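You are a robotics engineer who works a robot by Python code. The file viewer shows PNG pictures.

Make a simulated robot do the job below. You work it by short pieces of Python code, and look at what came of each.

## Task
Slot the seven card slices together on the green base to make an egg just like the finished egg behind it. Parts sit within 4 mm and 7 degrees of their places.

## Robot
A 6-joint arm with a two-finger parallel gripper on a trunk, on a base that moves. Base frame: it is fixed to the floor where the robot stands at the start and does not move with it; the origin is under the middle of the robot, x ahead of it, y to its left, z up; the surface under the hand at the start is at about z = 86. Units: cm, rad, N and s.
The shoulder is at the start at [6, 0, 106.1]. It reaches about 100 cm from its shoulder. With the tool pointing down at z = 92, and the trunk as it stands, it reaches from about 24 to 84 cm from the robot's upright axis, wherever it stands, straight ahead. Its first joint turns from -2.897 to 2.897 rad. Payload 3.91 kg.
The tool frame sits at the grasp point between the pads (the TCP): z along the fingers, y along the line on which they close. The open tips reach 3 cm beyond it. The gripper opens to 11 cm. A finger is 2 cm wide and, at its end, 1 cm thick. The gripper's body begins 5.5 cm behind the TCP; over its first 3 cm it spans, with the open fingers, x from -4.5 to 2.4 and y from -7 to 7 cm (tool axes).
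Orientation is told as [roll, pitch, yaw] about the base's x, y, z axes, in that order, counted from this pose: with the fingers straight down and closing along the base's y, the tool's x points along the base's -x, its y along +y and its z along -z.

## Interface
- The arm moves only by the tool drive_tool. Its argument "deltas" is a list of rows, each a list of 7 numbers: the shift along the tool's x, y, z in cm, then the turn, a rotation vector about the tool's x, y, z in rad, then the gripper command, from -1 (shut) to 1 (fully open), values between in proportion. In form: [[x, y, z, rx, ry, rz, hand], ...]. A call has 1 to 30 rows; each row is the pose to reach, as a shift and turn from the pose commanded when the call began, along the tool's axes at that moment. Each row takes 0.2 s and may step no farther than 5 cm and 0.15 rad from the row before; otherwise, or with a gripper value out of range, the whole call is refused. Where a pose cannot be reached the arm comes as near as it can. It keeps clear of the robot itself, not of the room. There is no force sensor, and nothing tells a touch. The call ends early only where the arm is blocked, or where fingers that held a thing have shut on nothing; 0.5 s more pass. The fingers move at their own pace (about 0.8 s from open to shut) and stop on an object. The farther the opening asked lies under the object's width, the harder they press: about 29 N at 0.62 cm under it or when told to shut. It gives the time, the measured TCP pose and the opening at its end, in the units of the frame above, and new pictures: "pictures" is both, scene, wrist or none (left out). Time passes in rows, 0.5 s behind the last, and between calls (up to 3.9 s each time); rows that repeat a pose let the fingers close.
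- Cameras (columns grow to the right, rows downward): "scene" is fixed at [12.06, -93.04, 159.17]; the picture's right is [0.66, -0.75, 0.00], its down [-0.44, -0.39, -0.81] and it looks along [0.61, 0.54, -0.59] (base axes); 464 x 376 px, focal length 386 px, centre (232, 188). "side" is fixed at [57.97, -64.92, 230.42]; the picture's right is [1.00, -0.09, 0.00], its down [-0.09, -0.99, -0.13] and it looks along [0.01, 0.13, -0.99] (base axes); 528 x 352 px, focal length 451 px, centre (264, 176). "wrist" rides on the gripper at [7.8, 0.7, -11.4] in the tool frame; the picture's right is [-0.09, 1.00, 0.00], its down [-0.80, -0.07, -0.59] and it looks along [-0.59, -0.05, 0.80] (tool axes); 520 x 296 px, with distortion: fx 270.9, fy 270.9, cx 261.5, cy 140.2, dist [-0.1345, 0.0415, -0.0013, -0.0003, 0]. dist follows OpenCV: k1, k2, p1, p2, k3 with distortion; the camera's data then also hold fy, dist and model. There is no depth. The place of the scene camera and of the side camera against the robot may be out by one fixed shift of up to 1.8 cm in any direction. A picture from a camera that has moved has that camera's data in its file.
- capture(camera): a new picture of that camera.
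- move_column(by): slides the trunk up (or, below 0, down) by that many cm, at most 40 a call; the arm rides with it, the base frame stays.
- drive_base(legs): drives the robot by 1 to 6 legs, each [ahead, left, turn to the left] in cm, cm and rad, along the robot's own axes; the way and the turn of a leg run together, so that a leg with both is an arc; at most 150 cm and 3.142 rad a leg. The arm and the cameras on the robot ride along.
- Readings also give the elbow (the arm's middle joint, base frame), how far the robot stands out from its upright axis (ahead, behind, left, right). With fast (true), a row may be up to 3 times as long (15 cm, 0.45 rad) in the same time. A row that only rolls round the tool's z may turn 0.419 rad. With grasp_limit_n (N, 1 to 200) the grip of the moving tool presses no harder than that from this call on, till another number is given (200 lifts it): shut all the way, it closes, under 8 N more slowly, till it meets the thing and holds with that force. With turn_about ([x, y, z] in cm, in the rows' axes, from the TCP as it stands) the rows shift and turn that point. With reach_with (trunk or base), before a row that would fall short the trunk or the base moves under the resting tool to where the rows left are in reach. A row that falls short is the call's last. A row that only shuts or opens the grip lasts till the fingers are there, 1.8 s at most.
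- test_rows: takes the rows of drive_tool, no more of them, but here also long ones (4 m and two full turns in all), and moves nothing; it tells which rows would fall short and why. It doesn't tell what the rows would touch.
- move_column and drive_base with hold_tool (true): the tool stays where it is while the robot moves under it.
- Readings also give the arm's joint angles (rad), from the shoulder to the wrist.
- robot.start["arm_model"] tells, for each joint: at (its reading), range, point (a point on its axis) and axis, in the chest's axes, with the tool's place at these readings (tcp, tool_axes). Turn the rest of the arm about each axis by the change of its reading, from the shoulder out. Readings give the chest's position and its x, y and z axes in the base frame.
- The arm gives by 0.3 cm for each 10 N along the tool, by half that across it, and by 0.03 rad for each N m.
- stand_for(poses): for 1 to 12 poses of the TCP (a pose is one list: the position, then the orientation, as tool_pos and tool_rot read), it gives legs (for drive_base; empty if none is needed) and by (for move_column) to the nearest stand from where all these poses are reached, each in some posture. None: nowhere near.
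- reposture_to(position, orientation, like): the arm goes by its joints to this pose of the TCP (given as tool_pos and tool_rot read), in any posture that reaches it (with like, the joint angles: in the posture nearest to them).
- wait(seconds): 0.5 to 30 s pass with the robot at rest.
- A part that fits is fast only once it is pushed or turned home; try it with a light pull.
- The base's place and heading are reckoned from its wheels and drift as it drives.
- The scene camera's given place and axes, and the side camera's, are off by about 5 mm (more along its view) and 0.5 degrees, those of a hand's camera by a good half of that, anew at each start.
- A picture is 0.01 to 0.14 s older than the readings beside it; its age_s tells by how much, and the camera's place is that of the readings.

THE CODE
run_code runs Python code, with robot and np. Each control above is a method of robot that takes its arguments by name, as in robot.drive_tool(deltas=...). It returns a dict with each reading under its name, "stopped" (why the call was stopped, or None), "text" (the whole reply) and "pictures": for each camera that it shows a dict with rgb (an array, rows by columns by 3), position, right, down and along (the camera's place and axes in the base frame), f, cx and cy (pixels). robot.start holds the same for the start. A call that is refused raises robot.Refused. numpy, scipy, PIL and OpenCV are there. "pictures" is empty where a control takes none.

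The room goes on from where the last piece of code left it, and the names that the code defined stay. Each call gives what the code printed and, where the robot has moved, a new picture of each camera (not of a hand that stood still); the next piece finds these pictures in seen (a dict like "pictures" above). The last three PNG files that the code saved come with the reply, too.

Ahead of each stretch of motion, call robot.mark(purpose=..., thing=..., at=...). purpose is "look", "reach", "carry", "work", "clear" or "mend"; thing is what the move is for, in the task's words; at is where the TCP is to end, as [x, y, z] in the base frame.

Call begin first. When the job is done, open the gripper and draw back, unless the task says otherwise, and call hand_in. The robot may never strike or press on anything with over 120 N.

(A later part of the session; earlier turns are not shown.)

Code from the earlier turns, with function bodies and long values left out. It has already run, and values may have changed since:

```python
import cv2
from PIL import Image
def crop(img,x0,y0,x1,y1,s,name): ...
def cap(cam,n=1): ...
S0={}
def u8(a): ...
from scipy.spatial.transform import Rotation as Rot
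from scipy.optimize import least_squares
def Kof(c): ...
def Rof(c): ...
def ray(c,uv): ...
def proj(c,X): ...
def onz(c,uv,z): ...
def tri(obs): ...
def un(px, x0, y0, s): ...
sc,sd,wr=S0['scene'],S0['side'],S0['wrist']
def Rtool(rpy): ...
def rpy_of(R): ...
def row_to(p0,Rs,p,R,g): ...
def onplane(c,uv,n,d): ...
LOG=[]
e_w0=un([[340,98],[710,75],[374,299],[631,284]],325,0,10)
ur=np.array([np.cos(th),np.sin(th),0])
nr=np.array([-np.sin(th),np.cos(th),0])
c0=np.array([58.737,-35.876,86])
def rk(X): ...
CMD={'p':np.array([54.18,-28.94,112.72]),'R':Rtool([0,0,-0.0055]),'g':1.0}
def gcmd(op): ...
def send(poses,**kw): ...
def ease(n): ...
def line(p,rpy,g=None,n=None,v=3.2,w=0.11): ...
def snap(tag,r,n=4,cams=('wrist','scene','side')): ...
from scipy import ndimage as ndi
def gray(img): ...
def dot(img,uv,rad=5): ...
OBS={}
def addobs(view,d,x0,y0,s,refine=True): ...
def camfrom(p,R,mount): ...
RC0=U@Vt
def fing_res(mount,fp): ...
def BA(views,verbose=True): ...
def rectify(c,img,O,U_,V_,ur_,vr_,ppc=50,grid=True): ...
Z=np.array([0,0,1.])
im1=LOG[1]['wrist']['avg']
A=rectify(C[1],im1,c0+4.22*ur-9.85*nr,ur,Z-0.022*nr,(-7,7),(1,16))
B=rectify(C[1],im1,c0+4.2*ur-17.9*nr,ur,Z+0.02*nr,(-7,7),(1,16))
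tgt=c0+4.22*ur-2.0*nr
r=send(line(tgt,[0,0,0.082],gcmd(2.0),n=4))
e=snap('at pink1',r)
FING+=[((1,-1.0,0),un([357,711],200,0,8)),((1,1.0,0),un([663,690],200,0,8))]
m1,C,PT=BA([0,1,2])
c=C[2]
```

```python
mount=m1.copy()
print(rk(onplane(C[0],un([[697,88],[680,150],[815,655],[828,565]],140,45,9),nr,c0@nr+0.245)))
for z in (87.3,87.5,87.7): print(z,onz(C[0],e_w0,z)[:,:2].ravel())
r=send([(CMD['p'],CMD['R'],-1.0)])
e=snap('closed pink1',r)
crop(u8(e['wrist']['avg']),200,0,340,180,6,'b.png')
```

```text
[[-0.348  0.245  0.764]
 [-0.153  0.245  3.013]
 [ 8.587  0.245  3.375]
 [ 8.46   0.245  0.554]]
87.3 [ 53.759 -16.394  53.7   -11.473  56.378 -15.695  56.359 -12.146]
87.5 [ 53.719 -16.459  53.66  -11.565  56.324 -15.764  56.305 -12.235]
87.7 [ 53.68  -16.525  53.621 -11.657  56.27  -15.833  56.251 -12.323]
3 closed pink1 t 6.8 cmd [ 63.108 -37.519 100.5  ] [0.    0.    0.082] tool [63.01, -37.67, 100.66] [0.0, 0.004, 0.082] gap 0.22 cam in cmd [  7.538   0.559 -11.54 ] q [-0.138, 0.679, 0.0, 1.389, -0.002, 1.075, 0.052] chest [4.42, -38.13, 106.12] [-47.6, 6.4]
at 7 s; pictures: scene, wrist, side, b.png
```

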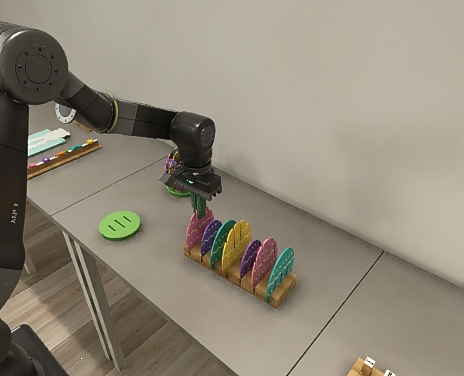

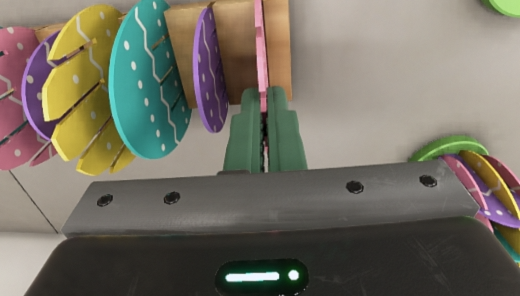

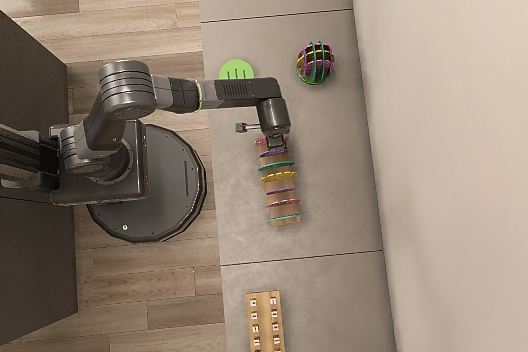

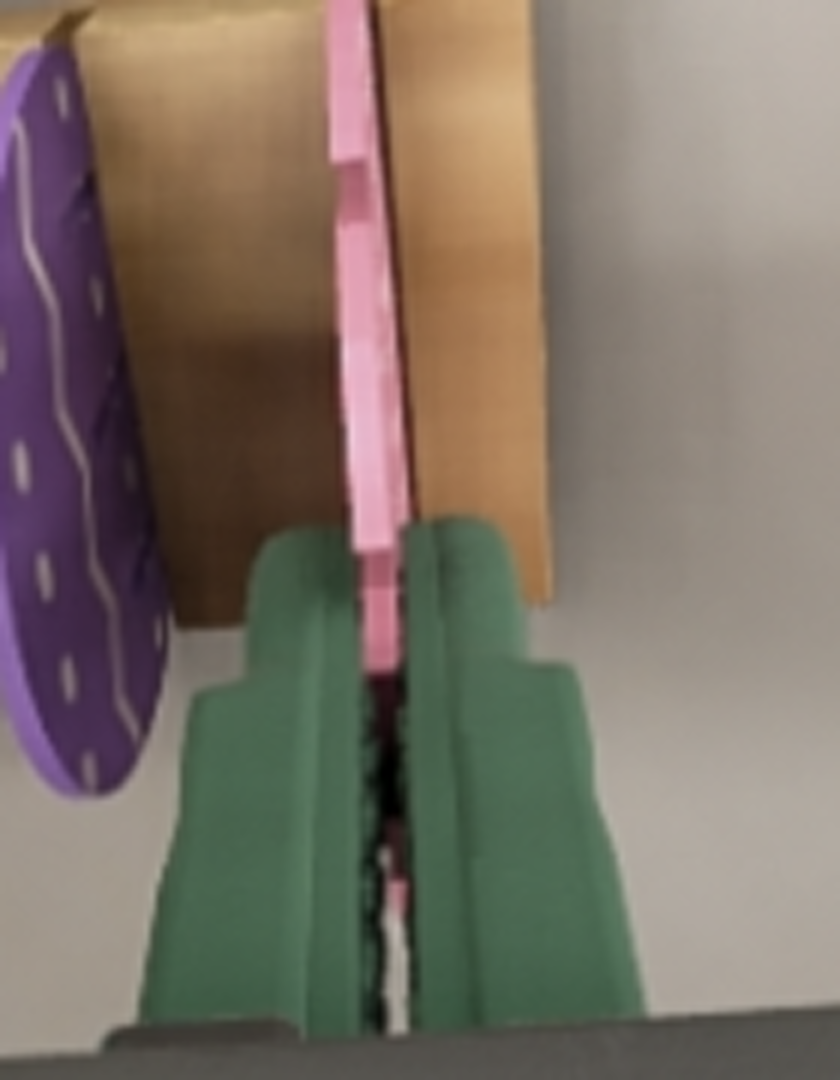

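```python
def path(vias,g=None,vmax=4.0,wmax=0.13,acc=1.1,blend=3.0,gspan=(0,1)):
    """vias: list of [x,y,z,yaw] or [x,y,z,roll,pitch,yaw]; rounded corners, trapezoid timing"""
    k=vmax/wmax
    pts=[np.r_[CMD['p'],rpy_of(CMD['R'])*k]]
    for v in vias:
        v=np.array(v,float); a=np.array([0,0,v[3]]) if len(v)==4 else v[3:]
        pts.append(np.r_[v[:3],a*k])
    nrm=lambda d: max(np.linalg.norm(d[:3]),np.linalg.norm(d[3:]))
    bl=[blend]*len(pts) if np.isscalar(blend) else [0]+list(blend)
    D=[pts[0]]
    for i in range(1,len(pts)-1):
        a,b,c=pts[i-1],pts[i],pts[i+1]
        la,lc=nrm(a-b),nrm(c-b)
        A=b+(a-b)*min(bl[i]/la,0.5 if i>1 else 0.9); Cc=b+(c-b)*min(1.5*bl[i]/lc,0.5 if i<len(pts)-2 else 0.9)
        for t in np.linspace(0,1,20): D.append((1-t)**2*A+2*t*(1-t)*b+t*t*Cc)
    D.append(pts[-1]); D=np.array(D)
    s=np.r_[0,np.cumsum([nrm(d)+1e-9 for d in np.diff(D,axis=0)])]; L=s[-1]
    vp=min(vmax,np.sqrt(L*acc)); T=L/vp+vp/acc; n=int(np.ceil(T)); ta=vp/acc
    t=np.arange(1,n+1)*T/n
    ss=np.where(t<ta,0.5*acc*t*t,np.where(t>T-ta,L-0.5*acc*(T-t)**2,0.5*acc*ta*ta+vp*(t-ta)))
    out=[]; g=CMD['g'] if g is None else g
    for x in ss:
        q=np.array([np.interp(x,s,D[:,j]) for j in range(6)])
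        f=np.clip((x/L-gspan[0])/(gspan[1]-gspan[0]),0,1)
        out.append((q[:3],Rtool(q[3:]/k),CMD['g']+(g-CMD['g'])*f))
    return out
def showpath(ps):
    for p,R,g in ps: print(p,rpy_of(R),round(g,2))
H=np.pi/2
p=CMD['p']
ps=path([[p[0],p[1],106.5,0.082],[p[0]-0.9,p[1]+4.5,107,0.12],[56.25,-14.1,106,H+0.005],[56.25,-14.1,103.3,H+0.005]],blend=[2,2,3])
showpath(ps)
print(robot.test_rows(deltas=[[float(x) for x in row_to(CMD['p'],CMD['R'],*q)] for q in ps])['text'])
robot.mark(purpose="carry",thing="first pink slice",at=[56.25,-14.1,100.0])
r=send(ps)
e=snap('hover base pink1',r)
crop(u8(e['wrist']['avg']),190,0,370,150,6,'a.png')
crop(u8(e['scene']['avg']),80,140,170,250,9,'b.png')
```

```text
[ 63.108 -37.519 101.018] [0.    0.    0.082] -1.0
[ 63.108 -37.519 102.571] [0.    0.    0.082] -1.0
[ 63.094 -37.447 105.154] [0.    0.    0.083] -1.0
[ 62.53  -34.632 106.819] [0.    0.    0.107] -1.0
[ 61.807 -31.744 106.933] [0.    0.    0.218] -1.0
[ 61.29  -30.105 106.846] [0.    0.    0.344] -1.0
[ 60.774 -28.466 106.759] [0.   0.   0.47] -1.0
[ 60.258 -26.826 106.673] [0.    0.    0.597] -1.0
[ 59.742 -25.187 106.586] [0.    0.    0.723] -1.0
[ 59.225 -23.548 106.499] [0.    0.    0.849] -1.0
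[ 58.709 -21.909 106.413] [0.    0.    0.975] -1.0
[ 58.193 -20.269 106.326] [0.    0.    1.101] -1.0
[ 57.677 -18.63  106.239] [0.    0.    1.227] -1.0
[ 57.16  -16.991 106.153] [0.    0.    1.353] -1.0
[ 56.683 -15.474 106.073] [0.   0.   1.47] -1.0
[ 56.338 -14.381 105.333] [0.    0.    1.554] -1.0
[ 56.251 -14.103 103.818] [0.    0.    1.576] -1.0
[ 56.25 -14.1  103.3 ] [0.    0.    1.576] -1.0
every row is in reach
4 hover base pink1 t 11.6 cmd [ 56.25 -14.1  103.3 ] [0.    0.    1.576] tool [56.16, -14.24, 103.43] [0.003, -0.003, 1.576] gap 0.22 cam in cmd [  7.957   0.55  -11.29 ] q [-0.609, 0.621, 0.0, 1.396, 0.003, 1.124, -0.974] chest [4.26, -37.98, 106.08] [-47.6, 6.4]
at 12 s; pictures: scene, wrist, side, a.png, b.png
```

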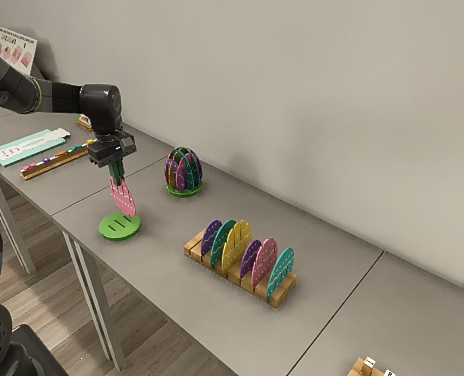

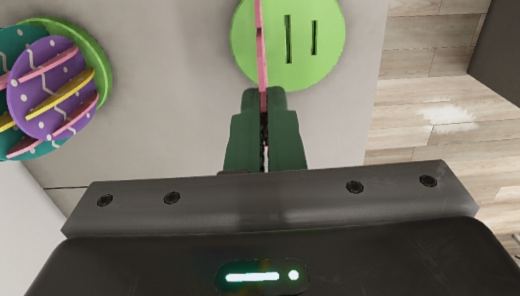

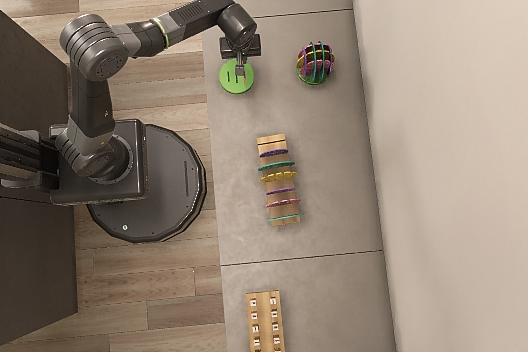

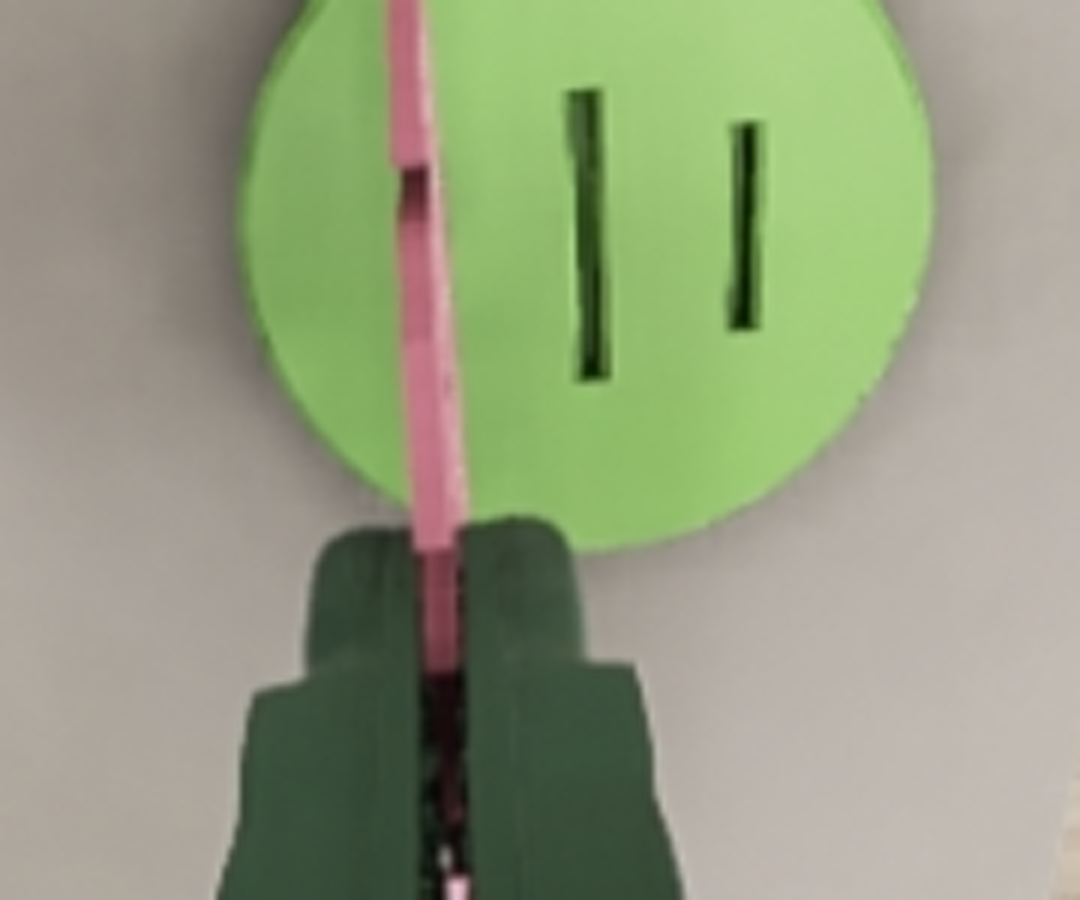

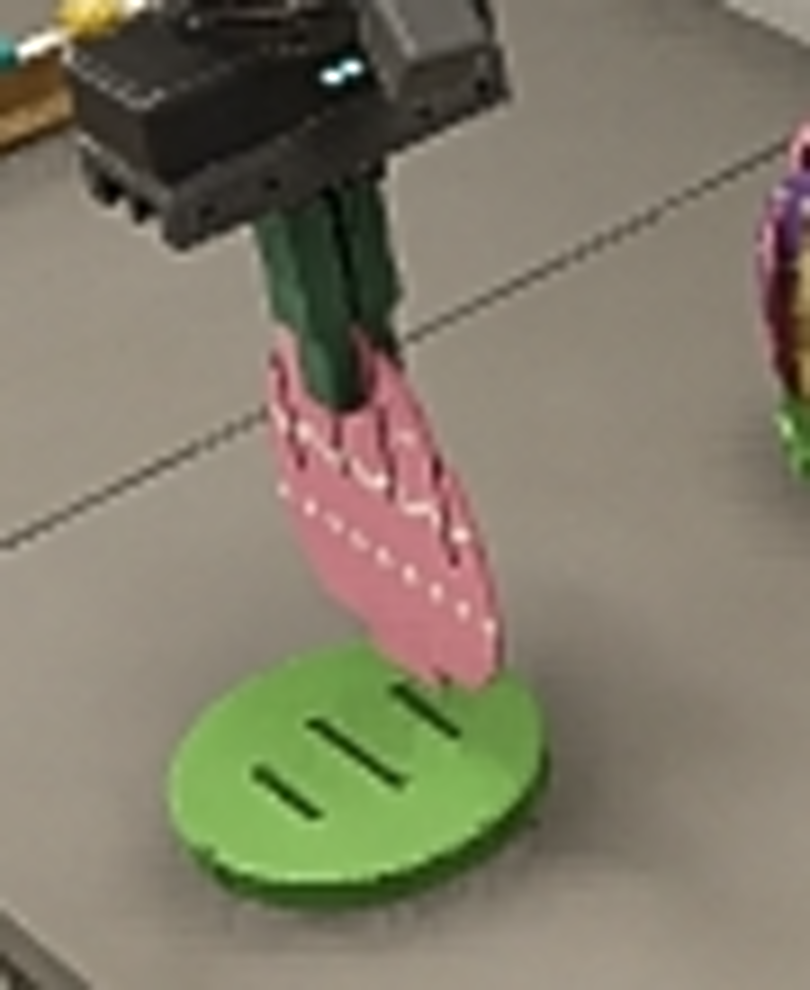

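```python
def samp(g,pts): return ndi.map_coordinates(g,[pts[...,1],pts[...,0]],order=3,mode='nearest')
def slot_ends(img,a,b,hw=5):
    g=gray(img); a=np.array(a,float);b=np.array(b,float)
    for it in range(3):
        L=np.linalg.norm(b-a);t=(b-a)/L;n=np.array([-t[1],t[0]])
        ss=np.arange(2,L-2,0.5);oo=np.arange(-hw,hw+.01,0.1)
        Pp=samp(g,a+ss[:,None,None]*t+oo[None,:,None]*n)
        bg=(Pp[:,:5].mean(1)+Pp[:,-5:].mean(1))/2
        w=np.clip((bg[:,None]-Pp)/(0.35*bg[:,None]),0,1); w[w<0.15]=0
        cen=(w*oo).sum(1)/w.sum(1); wid=w.sum(1).mean()*0.1
        k=np.polyfit(ss,cen,1)
        a,b=a+n*np.polyval(k,0),b+n*np.polyval(k,L)
        L=np.linalg.norm(b-a);t=(b-a)/L;n=np.array([-t[1],t[0]])
        out=[]
        for p_,sg in((a,-1),(b,1)):
            s_=np.arange(-3,3.01,0.05);pr=samp(g,p_+sg*s_[:,None,None]*t+np.linspace(-.8,.8,5)[None,:,None]*n).mean(1)
            mid=(pr[:10].mean()+pr[-10:].mean())/2; i=np.argmax(pr>mid); out.append(p_+sg*s_[i]*t)
        a,b=out
    return a,b,wid
def addslot(view,name,a,b):
    a,b,w=slot_ends(LOG[view]['wrist']['avg'],a,b); print(view,name,a,b,w)
    OBS.setdefault(name+'-',{})[view]=a;OBS.setdefault(name+'+',{})[view]=b
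addslot(0,'Sm',e_w0[0],e_w0[1]);addslot(0,'Sf',e_w0[2],e_w0[3])
addslot(4,'Sm',*un([[584,90],[594,380]],190,0,6));addslot(4,'Sn',*un([[748,122],[744,329]],190,0,6))
def base_pt(name,b):
    # b: x,y,z,yaw,spacing,Lmid,Lside
    i={'n':-1,'m':0,'f':1}[name[1]]; s=1 if name[2]=='+' else -1
    loc=np.array([i*b[4],s*(b[5] if i==0 else b[6])/2,0])
    return b[:3]+Rot.from_euler('z',b[3]).apply(loc)
BASE=np.array([53.65,-14.05,87.7,0.005,2.6,4.9,3.5])
def pose_prior(v):
    e=LOG[v]; p=e['cmd']['p'];R=e['cmd']['R']
    pr=np.array(e['r']['tool_pos']);Rr=Rtool(e['r']['tool_rot'])
    Rw=Rof(e['wrist']).T@RC0; Rw=Rot.from_matrix(Rw).as_matrix()
    dr=np.array([Rot.from_matrix(Rr@R.T).as_rotvec(),Rot.from_matrix(Rw@R.T).as_rotvec()])
    pw=e['wrist']['position']-Rw@np.array([7.8,0.7,-11.4])
    return np.array([pr-p,pw-p]),dr
for v in range(len(LOG)):
    a,b=pose_prior(v);print(v,a.ravel(),b.ravel()*1000)
def BA(views,verbose=True,sp=0.05,sr=0.002):
    names=[k for k,o in OBS.items() if k[0]!='S' and len([v for v in o if v in views])>1]
    X0=np.array([tri([(camfrom(LOG[v]['cmd']['p'],LOG[v]['cmd']['R'],mount),uv) for v,uv in OBS[k].items() if v in views])[0] for k in names])
    nv=len(views)
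    def unpack(x): return x[:6],x[6:9],x[9:16],x[16:16+6*nv].reshape(nv,6),x[16+6*nv:].reshape(-1,3)
    def cams(m,dv): return {v:camfrom(LOG[v]['cmd']['p']+dv[i,:3],Rot.from_rotvec(dv[i,3:]).as_matrix()@LOG[v]['cmd']['R'],m) for i,v in enumerate(views)}
    snames=[k for k in OBS if k[0]=='S']; alln=names+snames
    per={v:([i for i,k in enumerate(alln) if v in OBS[k]]) for v in views}
    uvs={v:np.array([OBS[alln[i]][v] for i in per[v]]) for v in views}
    sg={v:np.array([0.4 if alln[i].startswith('rack') else 0.2 for i in per[v]])[:,None] for v in views}
    def f(x):
        m,fp,b,dv,X=unpack(x); C=cams(m,dv)
        res=list(m[:3]/0.2)+list(m[3:]/0.004)+fing_res(m,fp)+list((dv[:,:3]/sp).ravel())+list((dv[:,3:]/sr).ravel())+[(b[4]-2.6)/0.01]
        XX=np.r_[X,[base_pt(k,b) for k in snames]]
        for v in views:
            if per[v]: res+=list(((proj(C[v],XX[per[v]])-uvs[v])/sg[v]).ravel())
        return np.array(res)
    s=least_squares(f,np.r_[mount,1,3,0,BASE,np.zeros(6*nv),X0.ravel()],x_scale='jac',loss='soft_l1',f_scale=2)
    m,fp,b,dv,X=unpack(s.x); sd_=np.sqrt(np.diag(np.linalg.inv(s.jac.T@s.jac)))
    print('cost',s.cost,'mount',m[:3],m[3:]*1000,'sd',sd_[:3],sd_[3:6]*1000,'fp',fp);print('base',b,sd_[9:16]); print(np.c_[views,dv[:,:3],dv[:,3:]*1000])
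    if verbose:
        for k,P_,q in zip(names,X,sd_[16+6*nv:].reshape(-1,3)): print(k,rk([P_])[0],q)
    return m,cams(m,dv),dict(zip(names,X)),b,dict(zip(views,dv))
m1,C,PT,b1,DV=BA([0,1,2,4],verbose=False)
for k in OBS:
    if k[0]=='S':
        for v,uv in OBS[k].items(): print(k,v,proj(C[v],base_pt(k,b1))[0]-uv)
print(rk(np.array([PT[k] for k in ('P2u1','Yu1','T1u3','rackA')])))
def in_tool(X,v):
    R=Rot.from_rotvec(DV[v][3:]).as_matrix()@LOG[v]['cmd']['R']; return (np.array(X)-LOG[v]['cmd']['p']-DV[v][:3])@R
print(in_tool([base_pt('Sf-',b1),base_pt('Sf+',b1)],4))
Image.fromarray(np.hstack([cv2.resize(u8(LOG[v]['wrist']['avg'])[0:120,240:290],None,fx=9,fy=9,interpolation=cv2.INTER_CUBIC) for v in (2,3,4)])).save('a.png')
```

```text
0 Sm [358.44    9.198] [395.403   7.098] 4.304514055340208
0 Sf [361.897  29.403] [387.585  27.692] 3.932095689363999
4 Sm [286.876  14.385] [288.866  62.907] 5.597485867538847
4 Sn [314.22   19.966] [313.397  54.563] 5.466332387502937
0 [-0.06   0.    -0.09   0.151  0.004  0.007] [-0.989  2.005  0.501 -1.078  0.49   1.165]
1 [-0.045 -0.143  0.     0.126  0.026  0.027] [-1.079  0.914 -0.999  0.303 -0.867 -1.813]
2 [-0.068 -0.131  0.11   0.123 -0.143  0.002] [-1.242  2.908  0.001  0.769  3.521 -0.269]
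3 [-0.098 -0.151  0.16   0.247 -0.071  0.122] [-0.328  3.987  0.     2.703  2.238  2.236]
4 [-0.09  -0.14   0.13   0.098 -0.135 -0.098] [ 2.985  3.015  0.208  1.891  4.901 -0.388]
cost 18.977629247686966 mount [ 0.039 -0.239 -0.015] [-3.233  1.684 -3.529] sd [0.041 0.04  0.071] [1.951 2.187 2.093] fp [0.958 3.001 0.081]
base [ 53.758 -13.965  87.309   0.006   2.603   4.905   3.503] [0.054 0.072 0.194 0.004 0.01  0.037 0.032]
[[ 0.     0.016  0.053 -0.033  1.227 -0.622  0.387]
 [ 1.     0.008 -0.    -0.     0.412 -0.912 -0.812]
 [ 2.    -0.019 -0.043  0.023 -0.494  1.521  0.786]
 [ 4.    -0.005 -0.008  0.009 -0.001  0.192  0.246]]
Sm- 0 [0.028 0.078]
Sm- 4 [ 0.09  -0.023]
Sm+ 0 [-0.03   0.074]
Sm+ 4 [-0.092  0.027]
Sf- 0 [ 0.145 -0.176]
Sf+ 0 [-0.128  0.007]
Sn- 4 [-0.2   -0.103]
Sn+ 4 [0.221 0.104]
[[  4.265 -21.481  11.206]
 [  4.2   -13.447  11.314]
 [  4.225 -10.096  10.039]
 [  8.646   0.2     3.263]]
[[ 1.593 -0.121 15.999]
 [-1.91  -0.118 15.999]]
at 12 s; pictures: a.png
```

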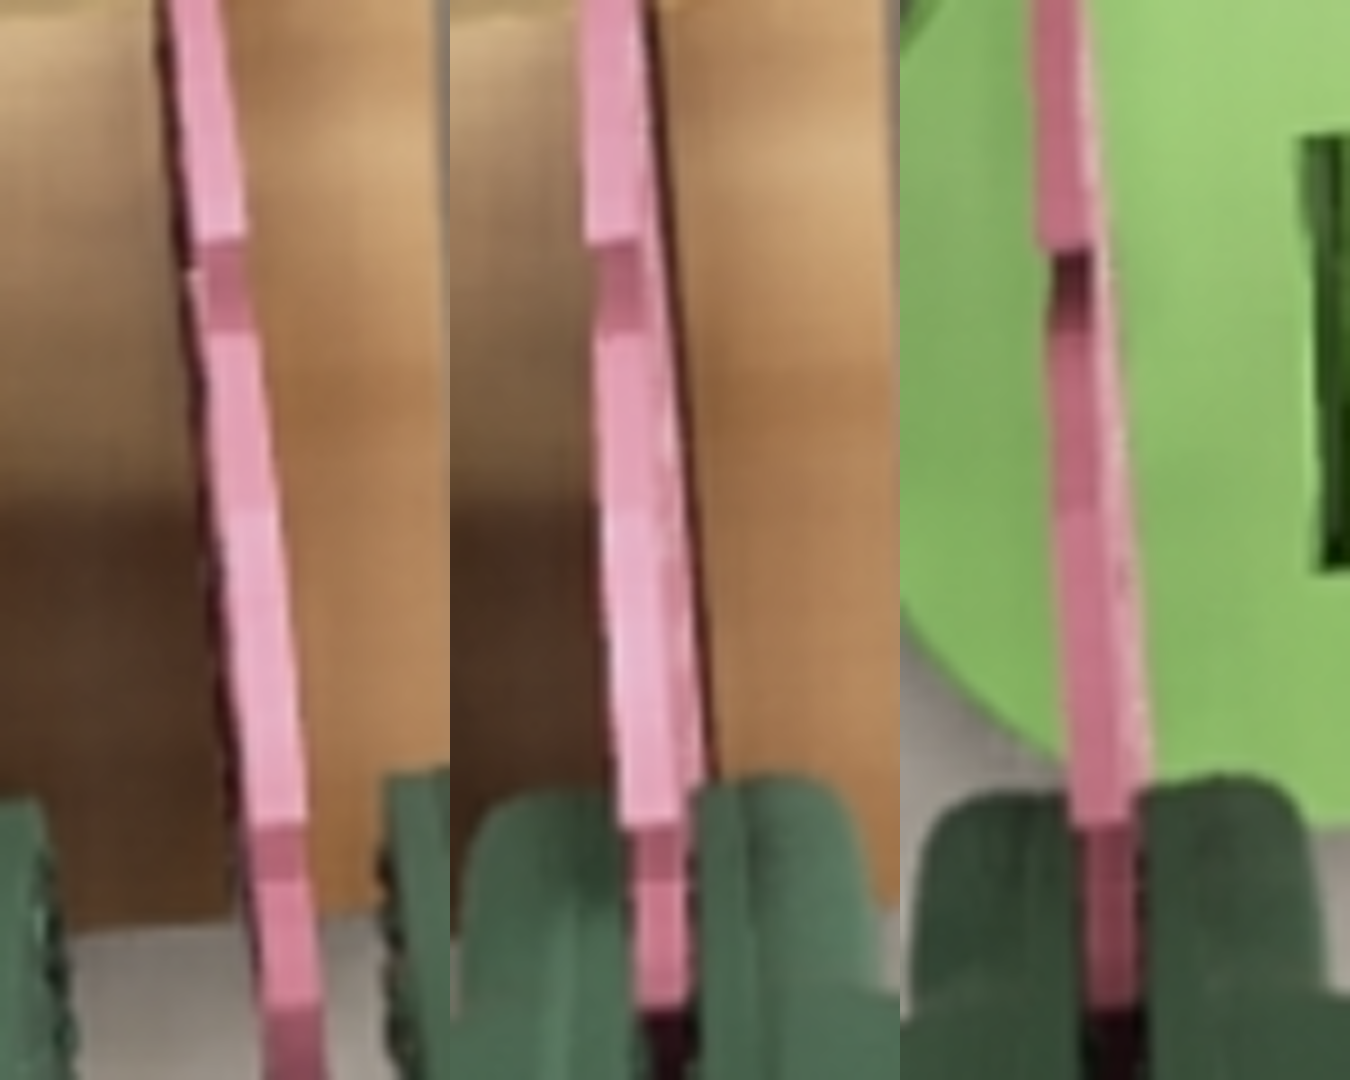

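```python
mount=m1.copy();BASE=b1.copy()
ctool=camfrom(np.zeros(3),np.eye(3),mount)
im=LOG[4]['wrist']['avg']
rg=im[...,0]-im[...,1]
def edge_x(ch,row,x0,x1):
    xs=np.arange(x0,x1,0.05); pr=samp(ch,np.c_[xs,xs*0+row]); mid=(pr[:10].mean()+pr[-10:].mean())/2
    i=np.argmax((pr-mid)*np.sign(pr[-1]-pr[0])>0); return xs[i]
g=gray(im)
np.set_printoptions(linewidth=200)
for row in (5,15,24,40,50,60,70,80):
    v=ray(ctool,[263,row])[0]; out=[]
    for zz in (12.4,13.5):
        X=ctool['position']+v*(zz-ctool['position'][2])/v[2]; X[1]=0.15; out+= [X[0],proj(ctool,X)[0,0]]
    print(row,np.array(out),'\n   g',g[row,252:271].round().astype(int),'\n   rg',rg[row,252:271].round().astype(int))
print(proj(ctool,[[1.75,-.15,0.85],[1.75,.15,0.85],[4.25,-.15,3.85],[4.25,.15,3.85]]))
print(un([[1072-900,826],[1130-900,822],[1037-900,250],[1090-900,246]],240,0,9))
```

```text
5 [  3.91  261.27    3.733 261.442] 
   g [148 148 143 132 131 131 130 147 178 174 172 174 174 175 176 178 179 180 181] 
   rg [-36 -16  22  56  74  77  74  62  38   5 -24 -39 -44 -44 -44 -43 -44 -44 -43]
15 [  3.118 262.086   2.905 262.256] 
   g [148 147 146 135 134 134 134 144 170 182 177 172 171 172 173 176 177 178 179] 
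   rg [-41 -32  -2  40  69  77  75  68  54  30  -1 -27 -41 -43 -44 -44 -44 -44 -43]
24 [  2.385 262.819   2.137 262.986] 
   g [150 149 149 138 137 138 137 138 149 171 177 168 166 167 169 170 172 173 173] 
   rg [-40 -31  -1  41  69  78  78  75  68  54  28  -3 -28 -40 -42 -42 -42 -43 -43]
40 [  1.026 264.114   0.716 264.276] 
   g [148 149 149 147 130 124 126 125 124 146 180 179 158 160 165 167 166 166 167] 
   rg [-41 -40 -31  -5  33  63  75  76  73  65  53  37  10 -18 -36 -42 -43 -44 -44]
50 [  0.138 264.919  -0.213 265.078] 
   g [147 145 146 146 143 130 130 131 129 131 156 183 186 164 160 162 160 160 160] 
   rg [-42 -42 -38 -22  11  49  72  78  77  72  62  48  29   2 -25 -39 -44 -44 -44]
60 [ -0.782 265.72   -1.176 265.877] 
   g [150 149 148 147 147 149 145 144 144 143 151 169 172 171 161 157 157 158 158] 
   rg [-44 -44 -41 -29   2  42  68  77  77  75  69  61  52  32   0 -28 -41 -44 -44]
70 [ -1.738 266.518  -2.176 266.671] 
   g [152 151 151 151 150 152 147 145 144 143 143 156 170 172 173 160 155 156 157] 
   rg [-44 -44 -44 -39 -22  12  50  71  77  77  74  68  61  50  27  -6 -32 -42 -44]
80 [ -2.732 267.312  -3.216 267.462] 
   g [137 148 152 153 153 155 152 140 140 139 138 138 160 173 174 171 158 155 157] 
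   rg [-32 -39 -44 -44 -36 -12  24  57  73  77  76  72  65  57  44  20 -12 -35 -44]
[[259.073  91.453]
 [265.076  90.987]
 [255.289  25.752]
 [260.792  25.267]]
[[258.667  91.333]
 [265.111  90.889]
 [254.778  27.333]
 [260.667  26.889]]
at 12 s; pictures: none, as the robot has not moved
```

```python
r=send(line([56.37,-13.97,101.1],[0,0,H+0.006],n=4))
e=snap('low pink1',r)
def auto_slots(v,names):
    c=camfrom(LOG[v]['cmd']['p'],LOG[v]['cmd']['R'],mount)
    for nm in names:
        q=proj(c,[base_pt(nm+'-',BASE),base_pt(nm+'+',BASE)]); addslot(v,nm,q[0],q[1])
auto_slots(5,['Sm','Sn'])
m1,C,PT,b1,DV=BA([0,1,2,4,5],verbose=False)
print(in_tool([base_pt('Sf-',b1),base_pt('Sf+',b1)],5))
crop(u8(e['wrist']['avg']),190,0,370,150,6,'a.png')
crop(u8(e['scene']['avg']),90,175,160,250,13,'b.png')
```

```text
5 low pink1 t 12.7 cmd [ 56.37 -13.97 101.1 ] [0.    0.    1.577] tool [56.26, -13.95, 101.1] [0.002, -0.001, 1.576] gap 0.22 cam in cmd [  7.746   0.616 -11.49 ] q [-0.613, 0.653, 0.0, 1.414, 0.002, 1.073, -0.969] chest [4.28, -37.97, 106.08] [-47.6, 6.4]
5 Sm [290.393  16.536] [292.169  68.724] 5.935443584465028
5 Sn [319.295  22.61 ] [318.468  59.934] 6.770900904200694
cost 20.94752753799705 mount [ 0.034 -0.234 -0.013] [-2.681  1.891 -3.685] sd [0.041 0.039 0.07 ] [1.881 2.128 2.06 ] fp [0.957 3.001 0.08 ]
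base [ 53.761 -13.965  87.196   0.007   2.601   4.929   3.517] [0.043 0.06  0.16  0.003 0.009 0.031 0.026]
[[ 0.     0.013  0.044 -0.044  0.943 -0.51   0.815]
 [ 1.     0.005 -0.005 -0.001  0.268 -0.753 -0.712]
 [ 2.    -0.024 -0.051  0.027 -0.724  1.634  0.897]
 [ 4.    -0.002 -0.028  0.002 -0.433  0.027  0.453]
 [ 5.     0.007  0.04   0.013  0.687 -0.011 -0.376]]
[[ 1.784  0.013 13.916]
 [-1.734  0.019 13.918]]
at 13 s; pictures: scene, wrist, side, a.png, b.png
```

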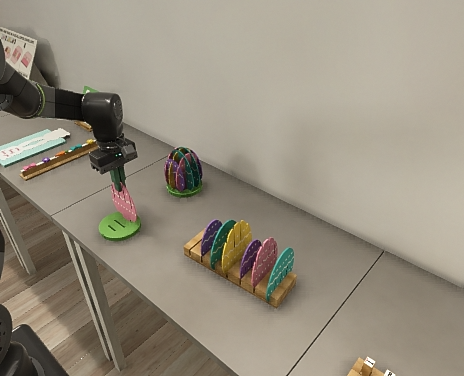

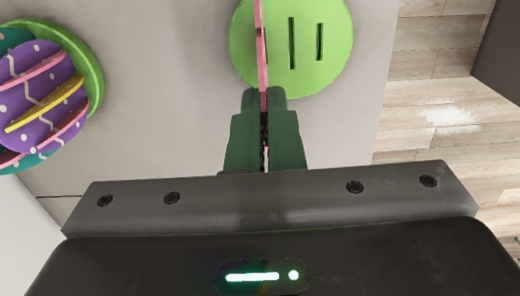

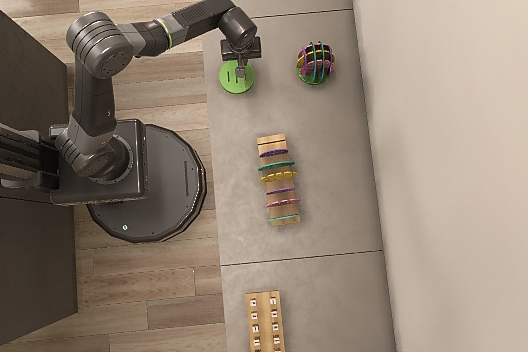

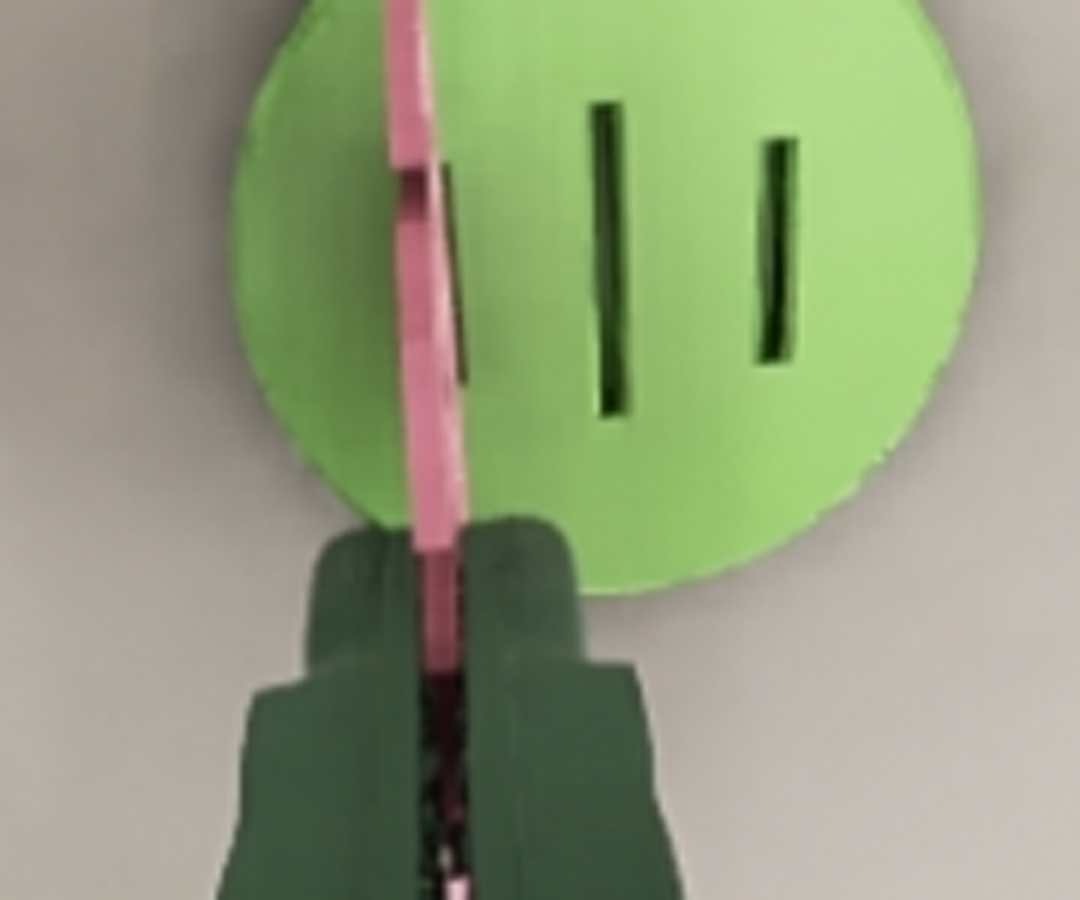

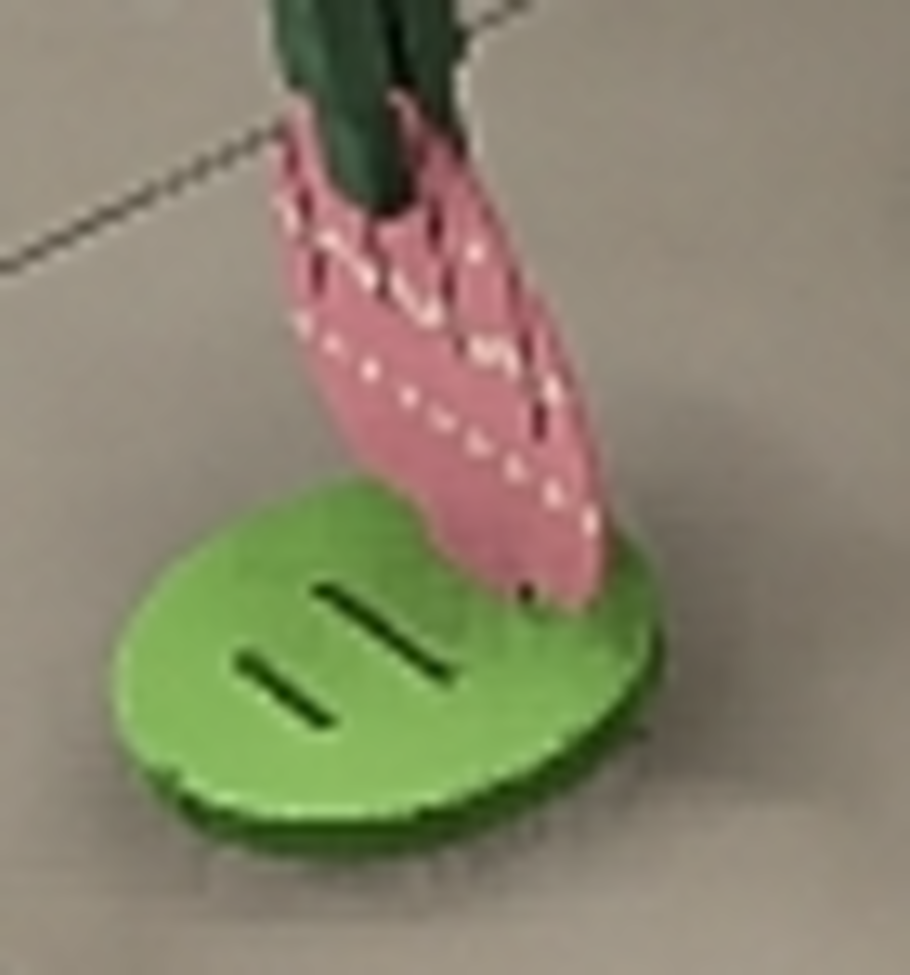

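```python
mount=m1.copy();BASE=b1.copy()
robot.mark(purpose="work",thing="first pink slice into the green base",at=[56.36,-13.98,99.4])
r=send(line([56.36,-13.98,99.4],[0,0,H+0.006],n=5))
e=snap('in pink1',r)
auto_slots(6,['Sm','Sn'])
def pose_from_base(v,sp=(0.1,0.1,0.5),sr=0.004):
    ks=[k for k in OBS if k[0]=='S' and v in OBS[k]]
    X=np.array([base_pt(k,BASE) for k in ks]);uv=np.array([OBS[k][v] for k in ks])
    def cam(d): return camfrom(LOG[v]['cmd']['p']+d[:3],Rot.from_rotvec(d[3:]).as_matrix()@LOG[v]['cmd']['R'],mount)
    s=least_squares(lambda d:np.r_[((proj(cam(d),X)-uv)/0.15).ravel(),d[:3]/np.array(sp),d[3:]/sr],np.zeros(6))
    print('view',v,'dev',s.x[:3],s.x[3:]*1000,'cost',s.cost); DV[v]=s.x;C[v]=cam(s.x)
pose_from_base(5);pose_from_base(6)
crop(u8(e['wrist']['avg']),190,0,370,150,6,'a.png')
crop(u8(e['scene']['avg']),90,175,160,250,13,'b.png')
```

```text
6 in pink1 t 13.9 cmd [ 56.36 -13.98  99.4 ] [0.    0.    1.577] tool [56.24, -13.98, 100.2] [-0.004, 0.002, 1.575] gap 0.22 cam in cmd [  7.836   0.677 -12.18 ] q [-0.614, 0.668, 0.0, 1.424, -0.003, 1.047, -0.967] chest [4.22, -37.93, 106.17] [-47.6, 6.4]
6 Sm [291.765  19.825] [293.084  73.516] 6.347975284072433
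6 Sn [321.742  26.131] [320.426  64.497] 6.517673385209574
view 5 dev [0.011 0.046 0.038] [-0.301  0.045 -0.7  ] cost 1.6484044698639768
view 6 dev [0.026 0.012 0.64 ] [0.122 0.297 2.815] cost 2.0720384423719094
at 14 s; pictures: scene, wrist, side, a.png, b.png
```

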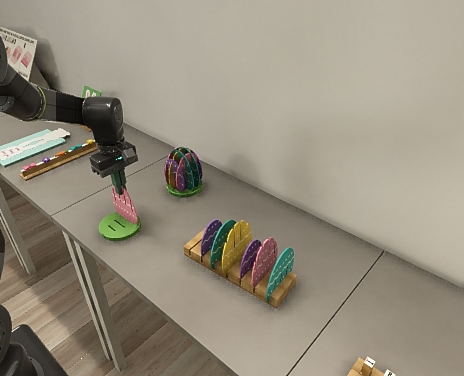

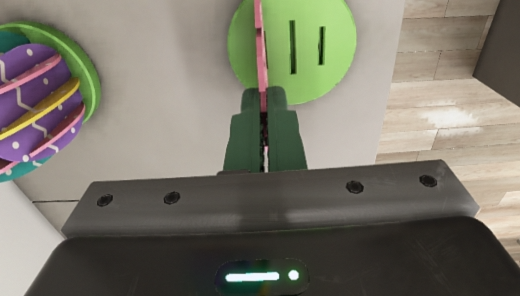

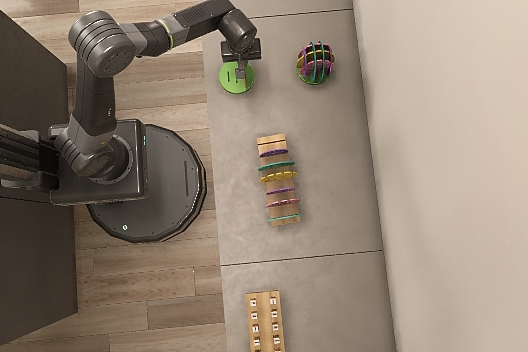

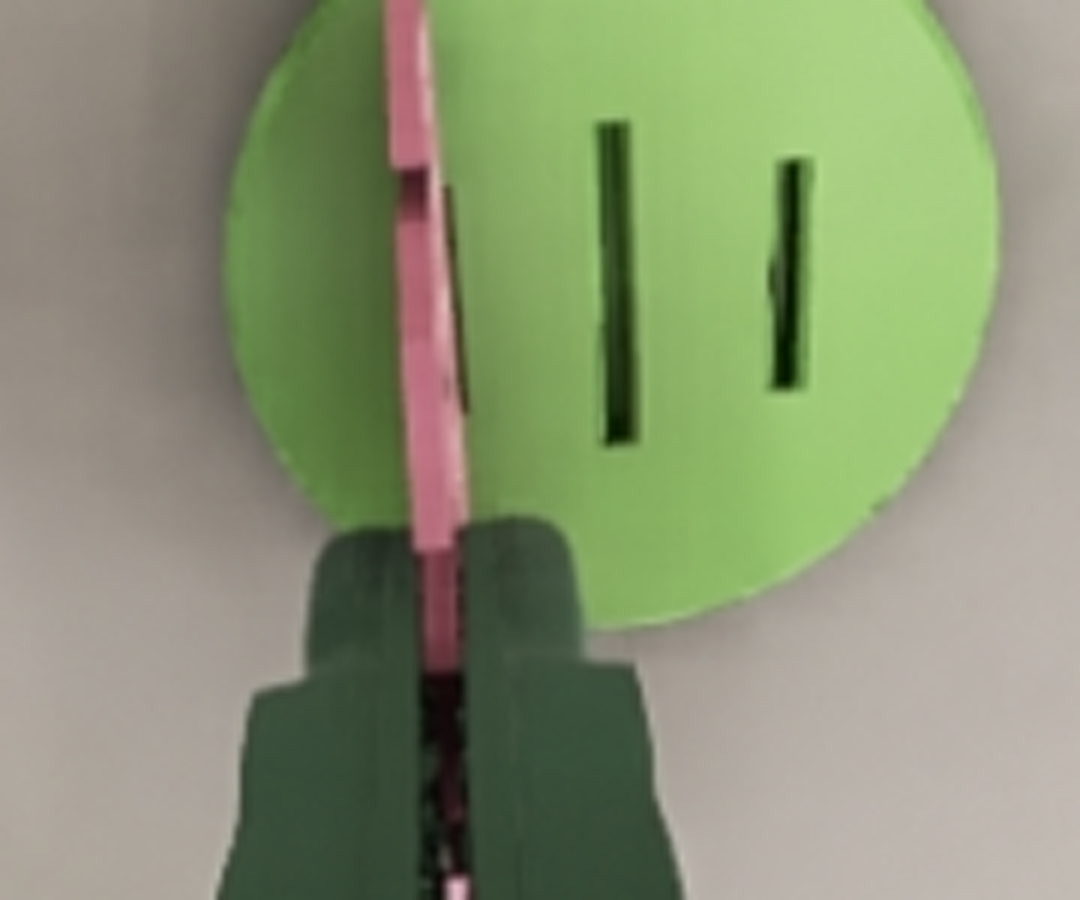

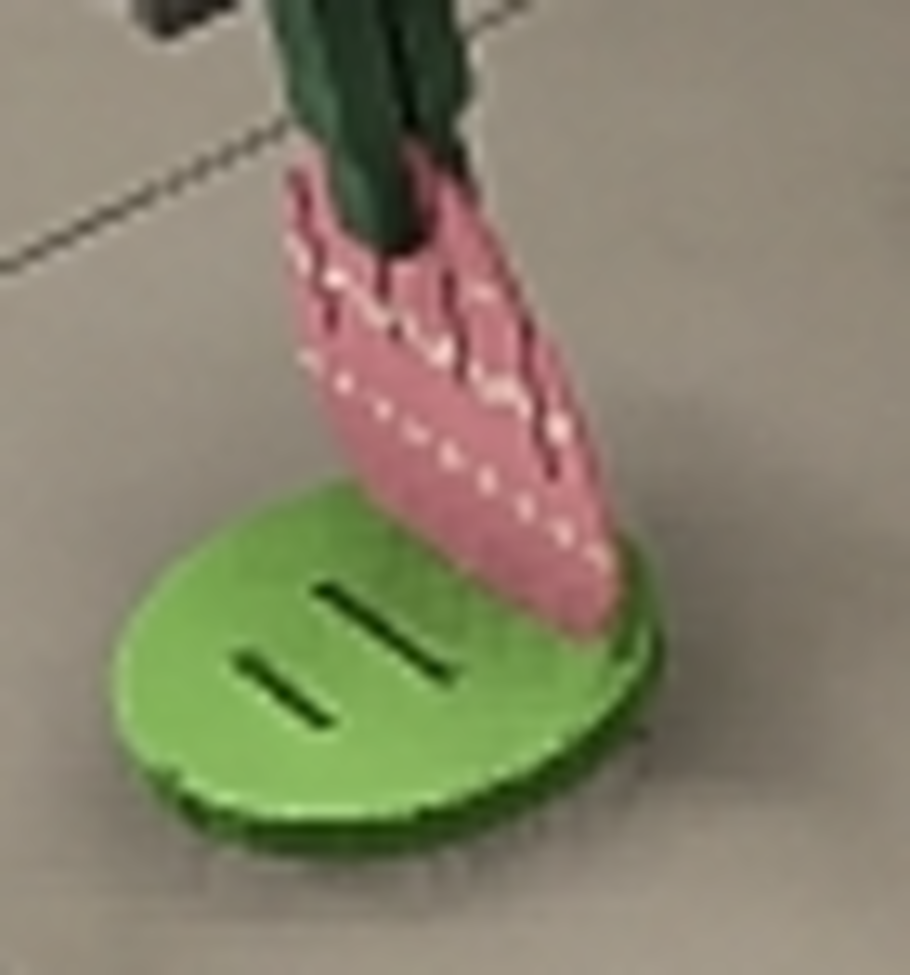

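```python
s6,_=cap('scene',4)
def big(img,x0,y0,x1,y1,s,interp=cv2.INTER_CUBIC): return cv2.resize(u8(img)[y0:y1,x0:x1],None,fx=s,fy=s,interpolation=interp)
def draw(o,pts,x0,y0,s,col=(255,0,0),closed=False):
    q=((np.array(pts)-[x0,y0]+0.5)*s-0.5)*16
    cv2.polylines(o,[np.round(q).astype(np.int32)],closed,col,1,cv2.LINE_AA,4)
# align scene camera locally on the base slots
obs=un([[254,769],[322,818],[310,720],[408,786],[392,685],[458,736]],80,140,9)
nm=['Sn+','Sn-','Sm+','Sm-','Sf+','Sf-']
X=np.array([base_pt(k,BASE) for k in nm])
d=obs-proj(sc,X);print(d); off=d.mean(0)
outs=[]
for im in (S0['scene']['avg'],LOG[4]['scene']['avg'],LOG[5]['scene']['avg'],s6['avg']):
    o=big(im,110,200,145,232,18)
    for dz,col in ((0,(0,0,255)),):
        L=np.array([base_pt('Sf+',BASE)+[-0.15,3,dz],base_pt('Sf-',BASE)+[-0.15,-3,dz]])
        draw(o,proj(sc,L)+off,110,200,18,col)
    outs.append(o)
Image.fromarray(np.vstack([np.hstack(outs[:2]),np.hstack(outs[2:])])).save('a.png')
sc2=dict(sc);sc2['cx']=sc['cx']+off[0];sc2['cy']=sc['cy']+off[1]
O=(base_pt('Sf+',BASE)+base_pt('Sf-',BASE))/2+[-0.15,0,0]
Image.fromarray(np.hstack([rectify(sc2,im,O,[0,-1,0],Z,(-6.5,6.5),(-2,16),ppc=40) for im in (LOG[4]['scene']['avg'],LOG[5]['scene']['avg'],s6['avg'])])).save('b.png')
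```

```text
[[-2.12   3.345]
 [-1.954  3.325]
 [-2.131  3.431]
 [-1.633  3.326]
 [-1.952  2.86 ]
 [-2.053  3.369]]
at 14 s; pictures: a.png, b.png
```

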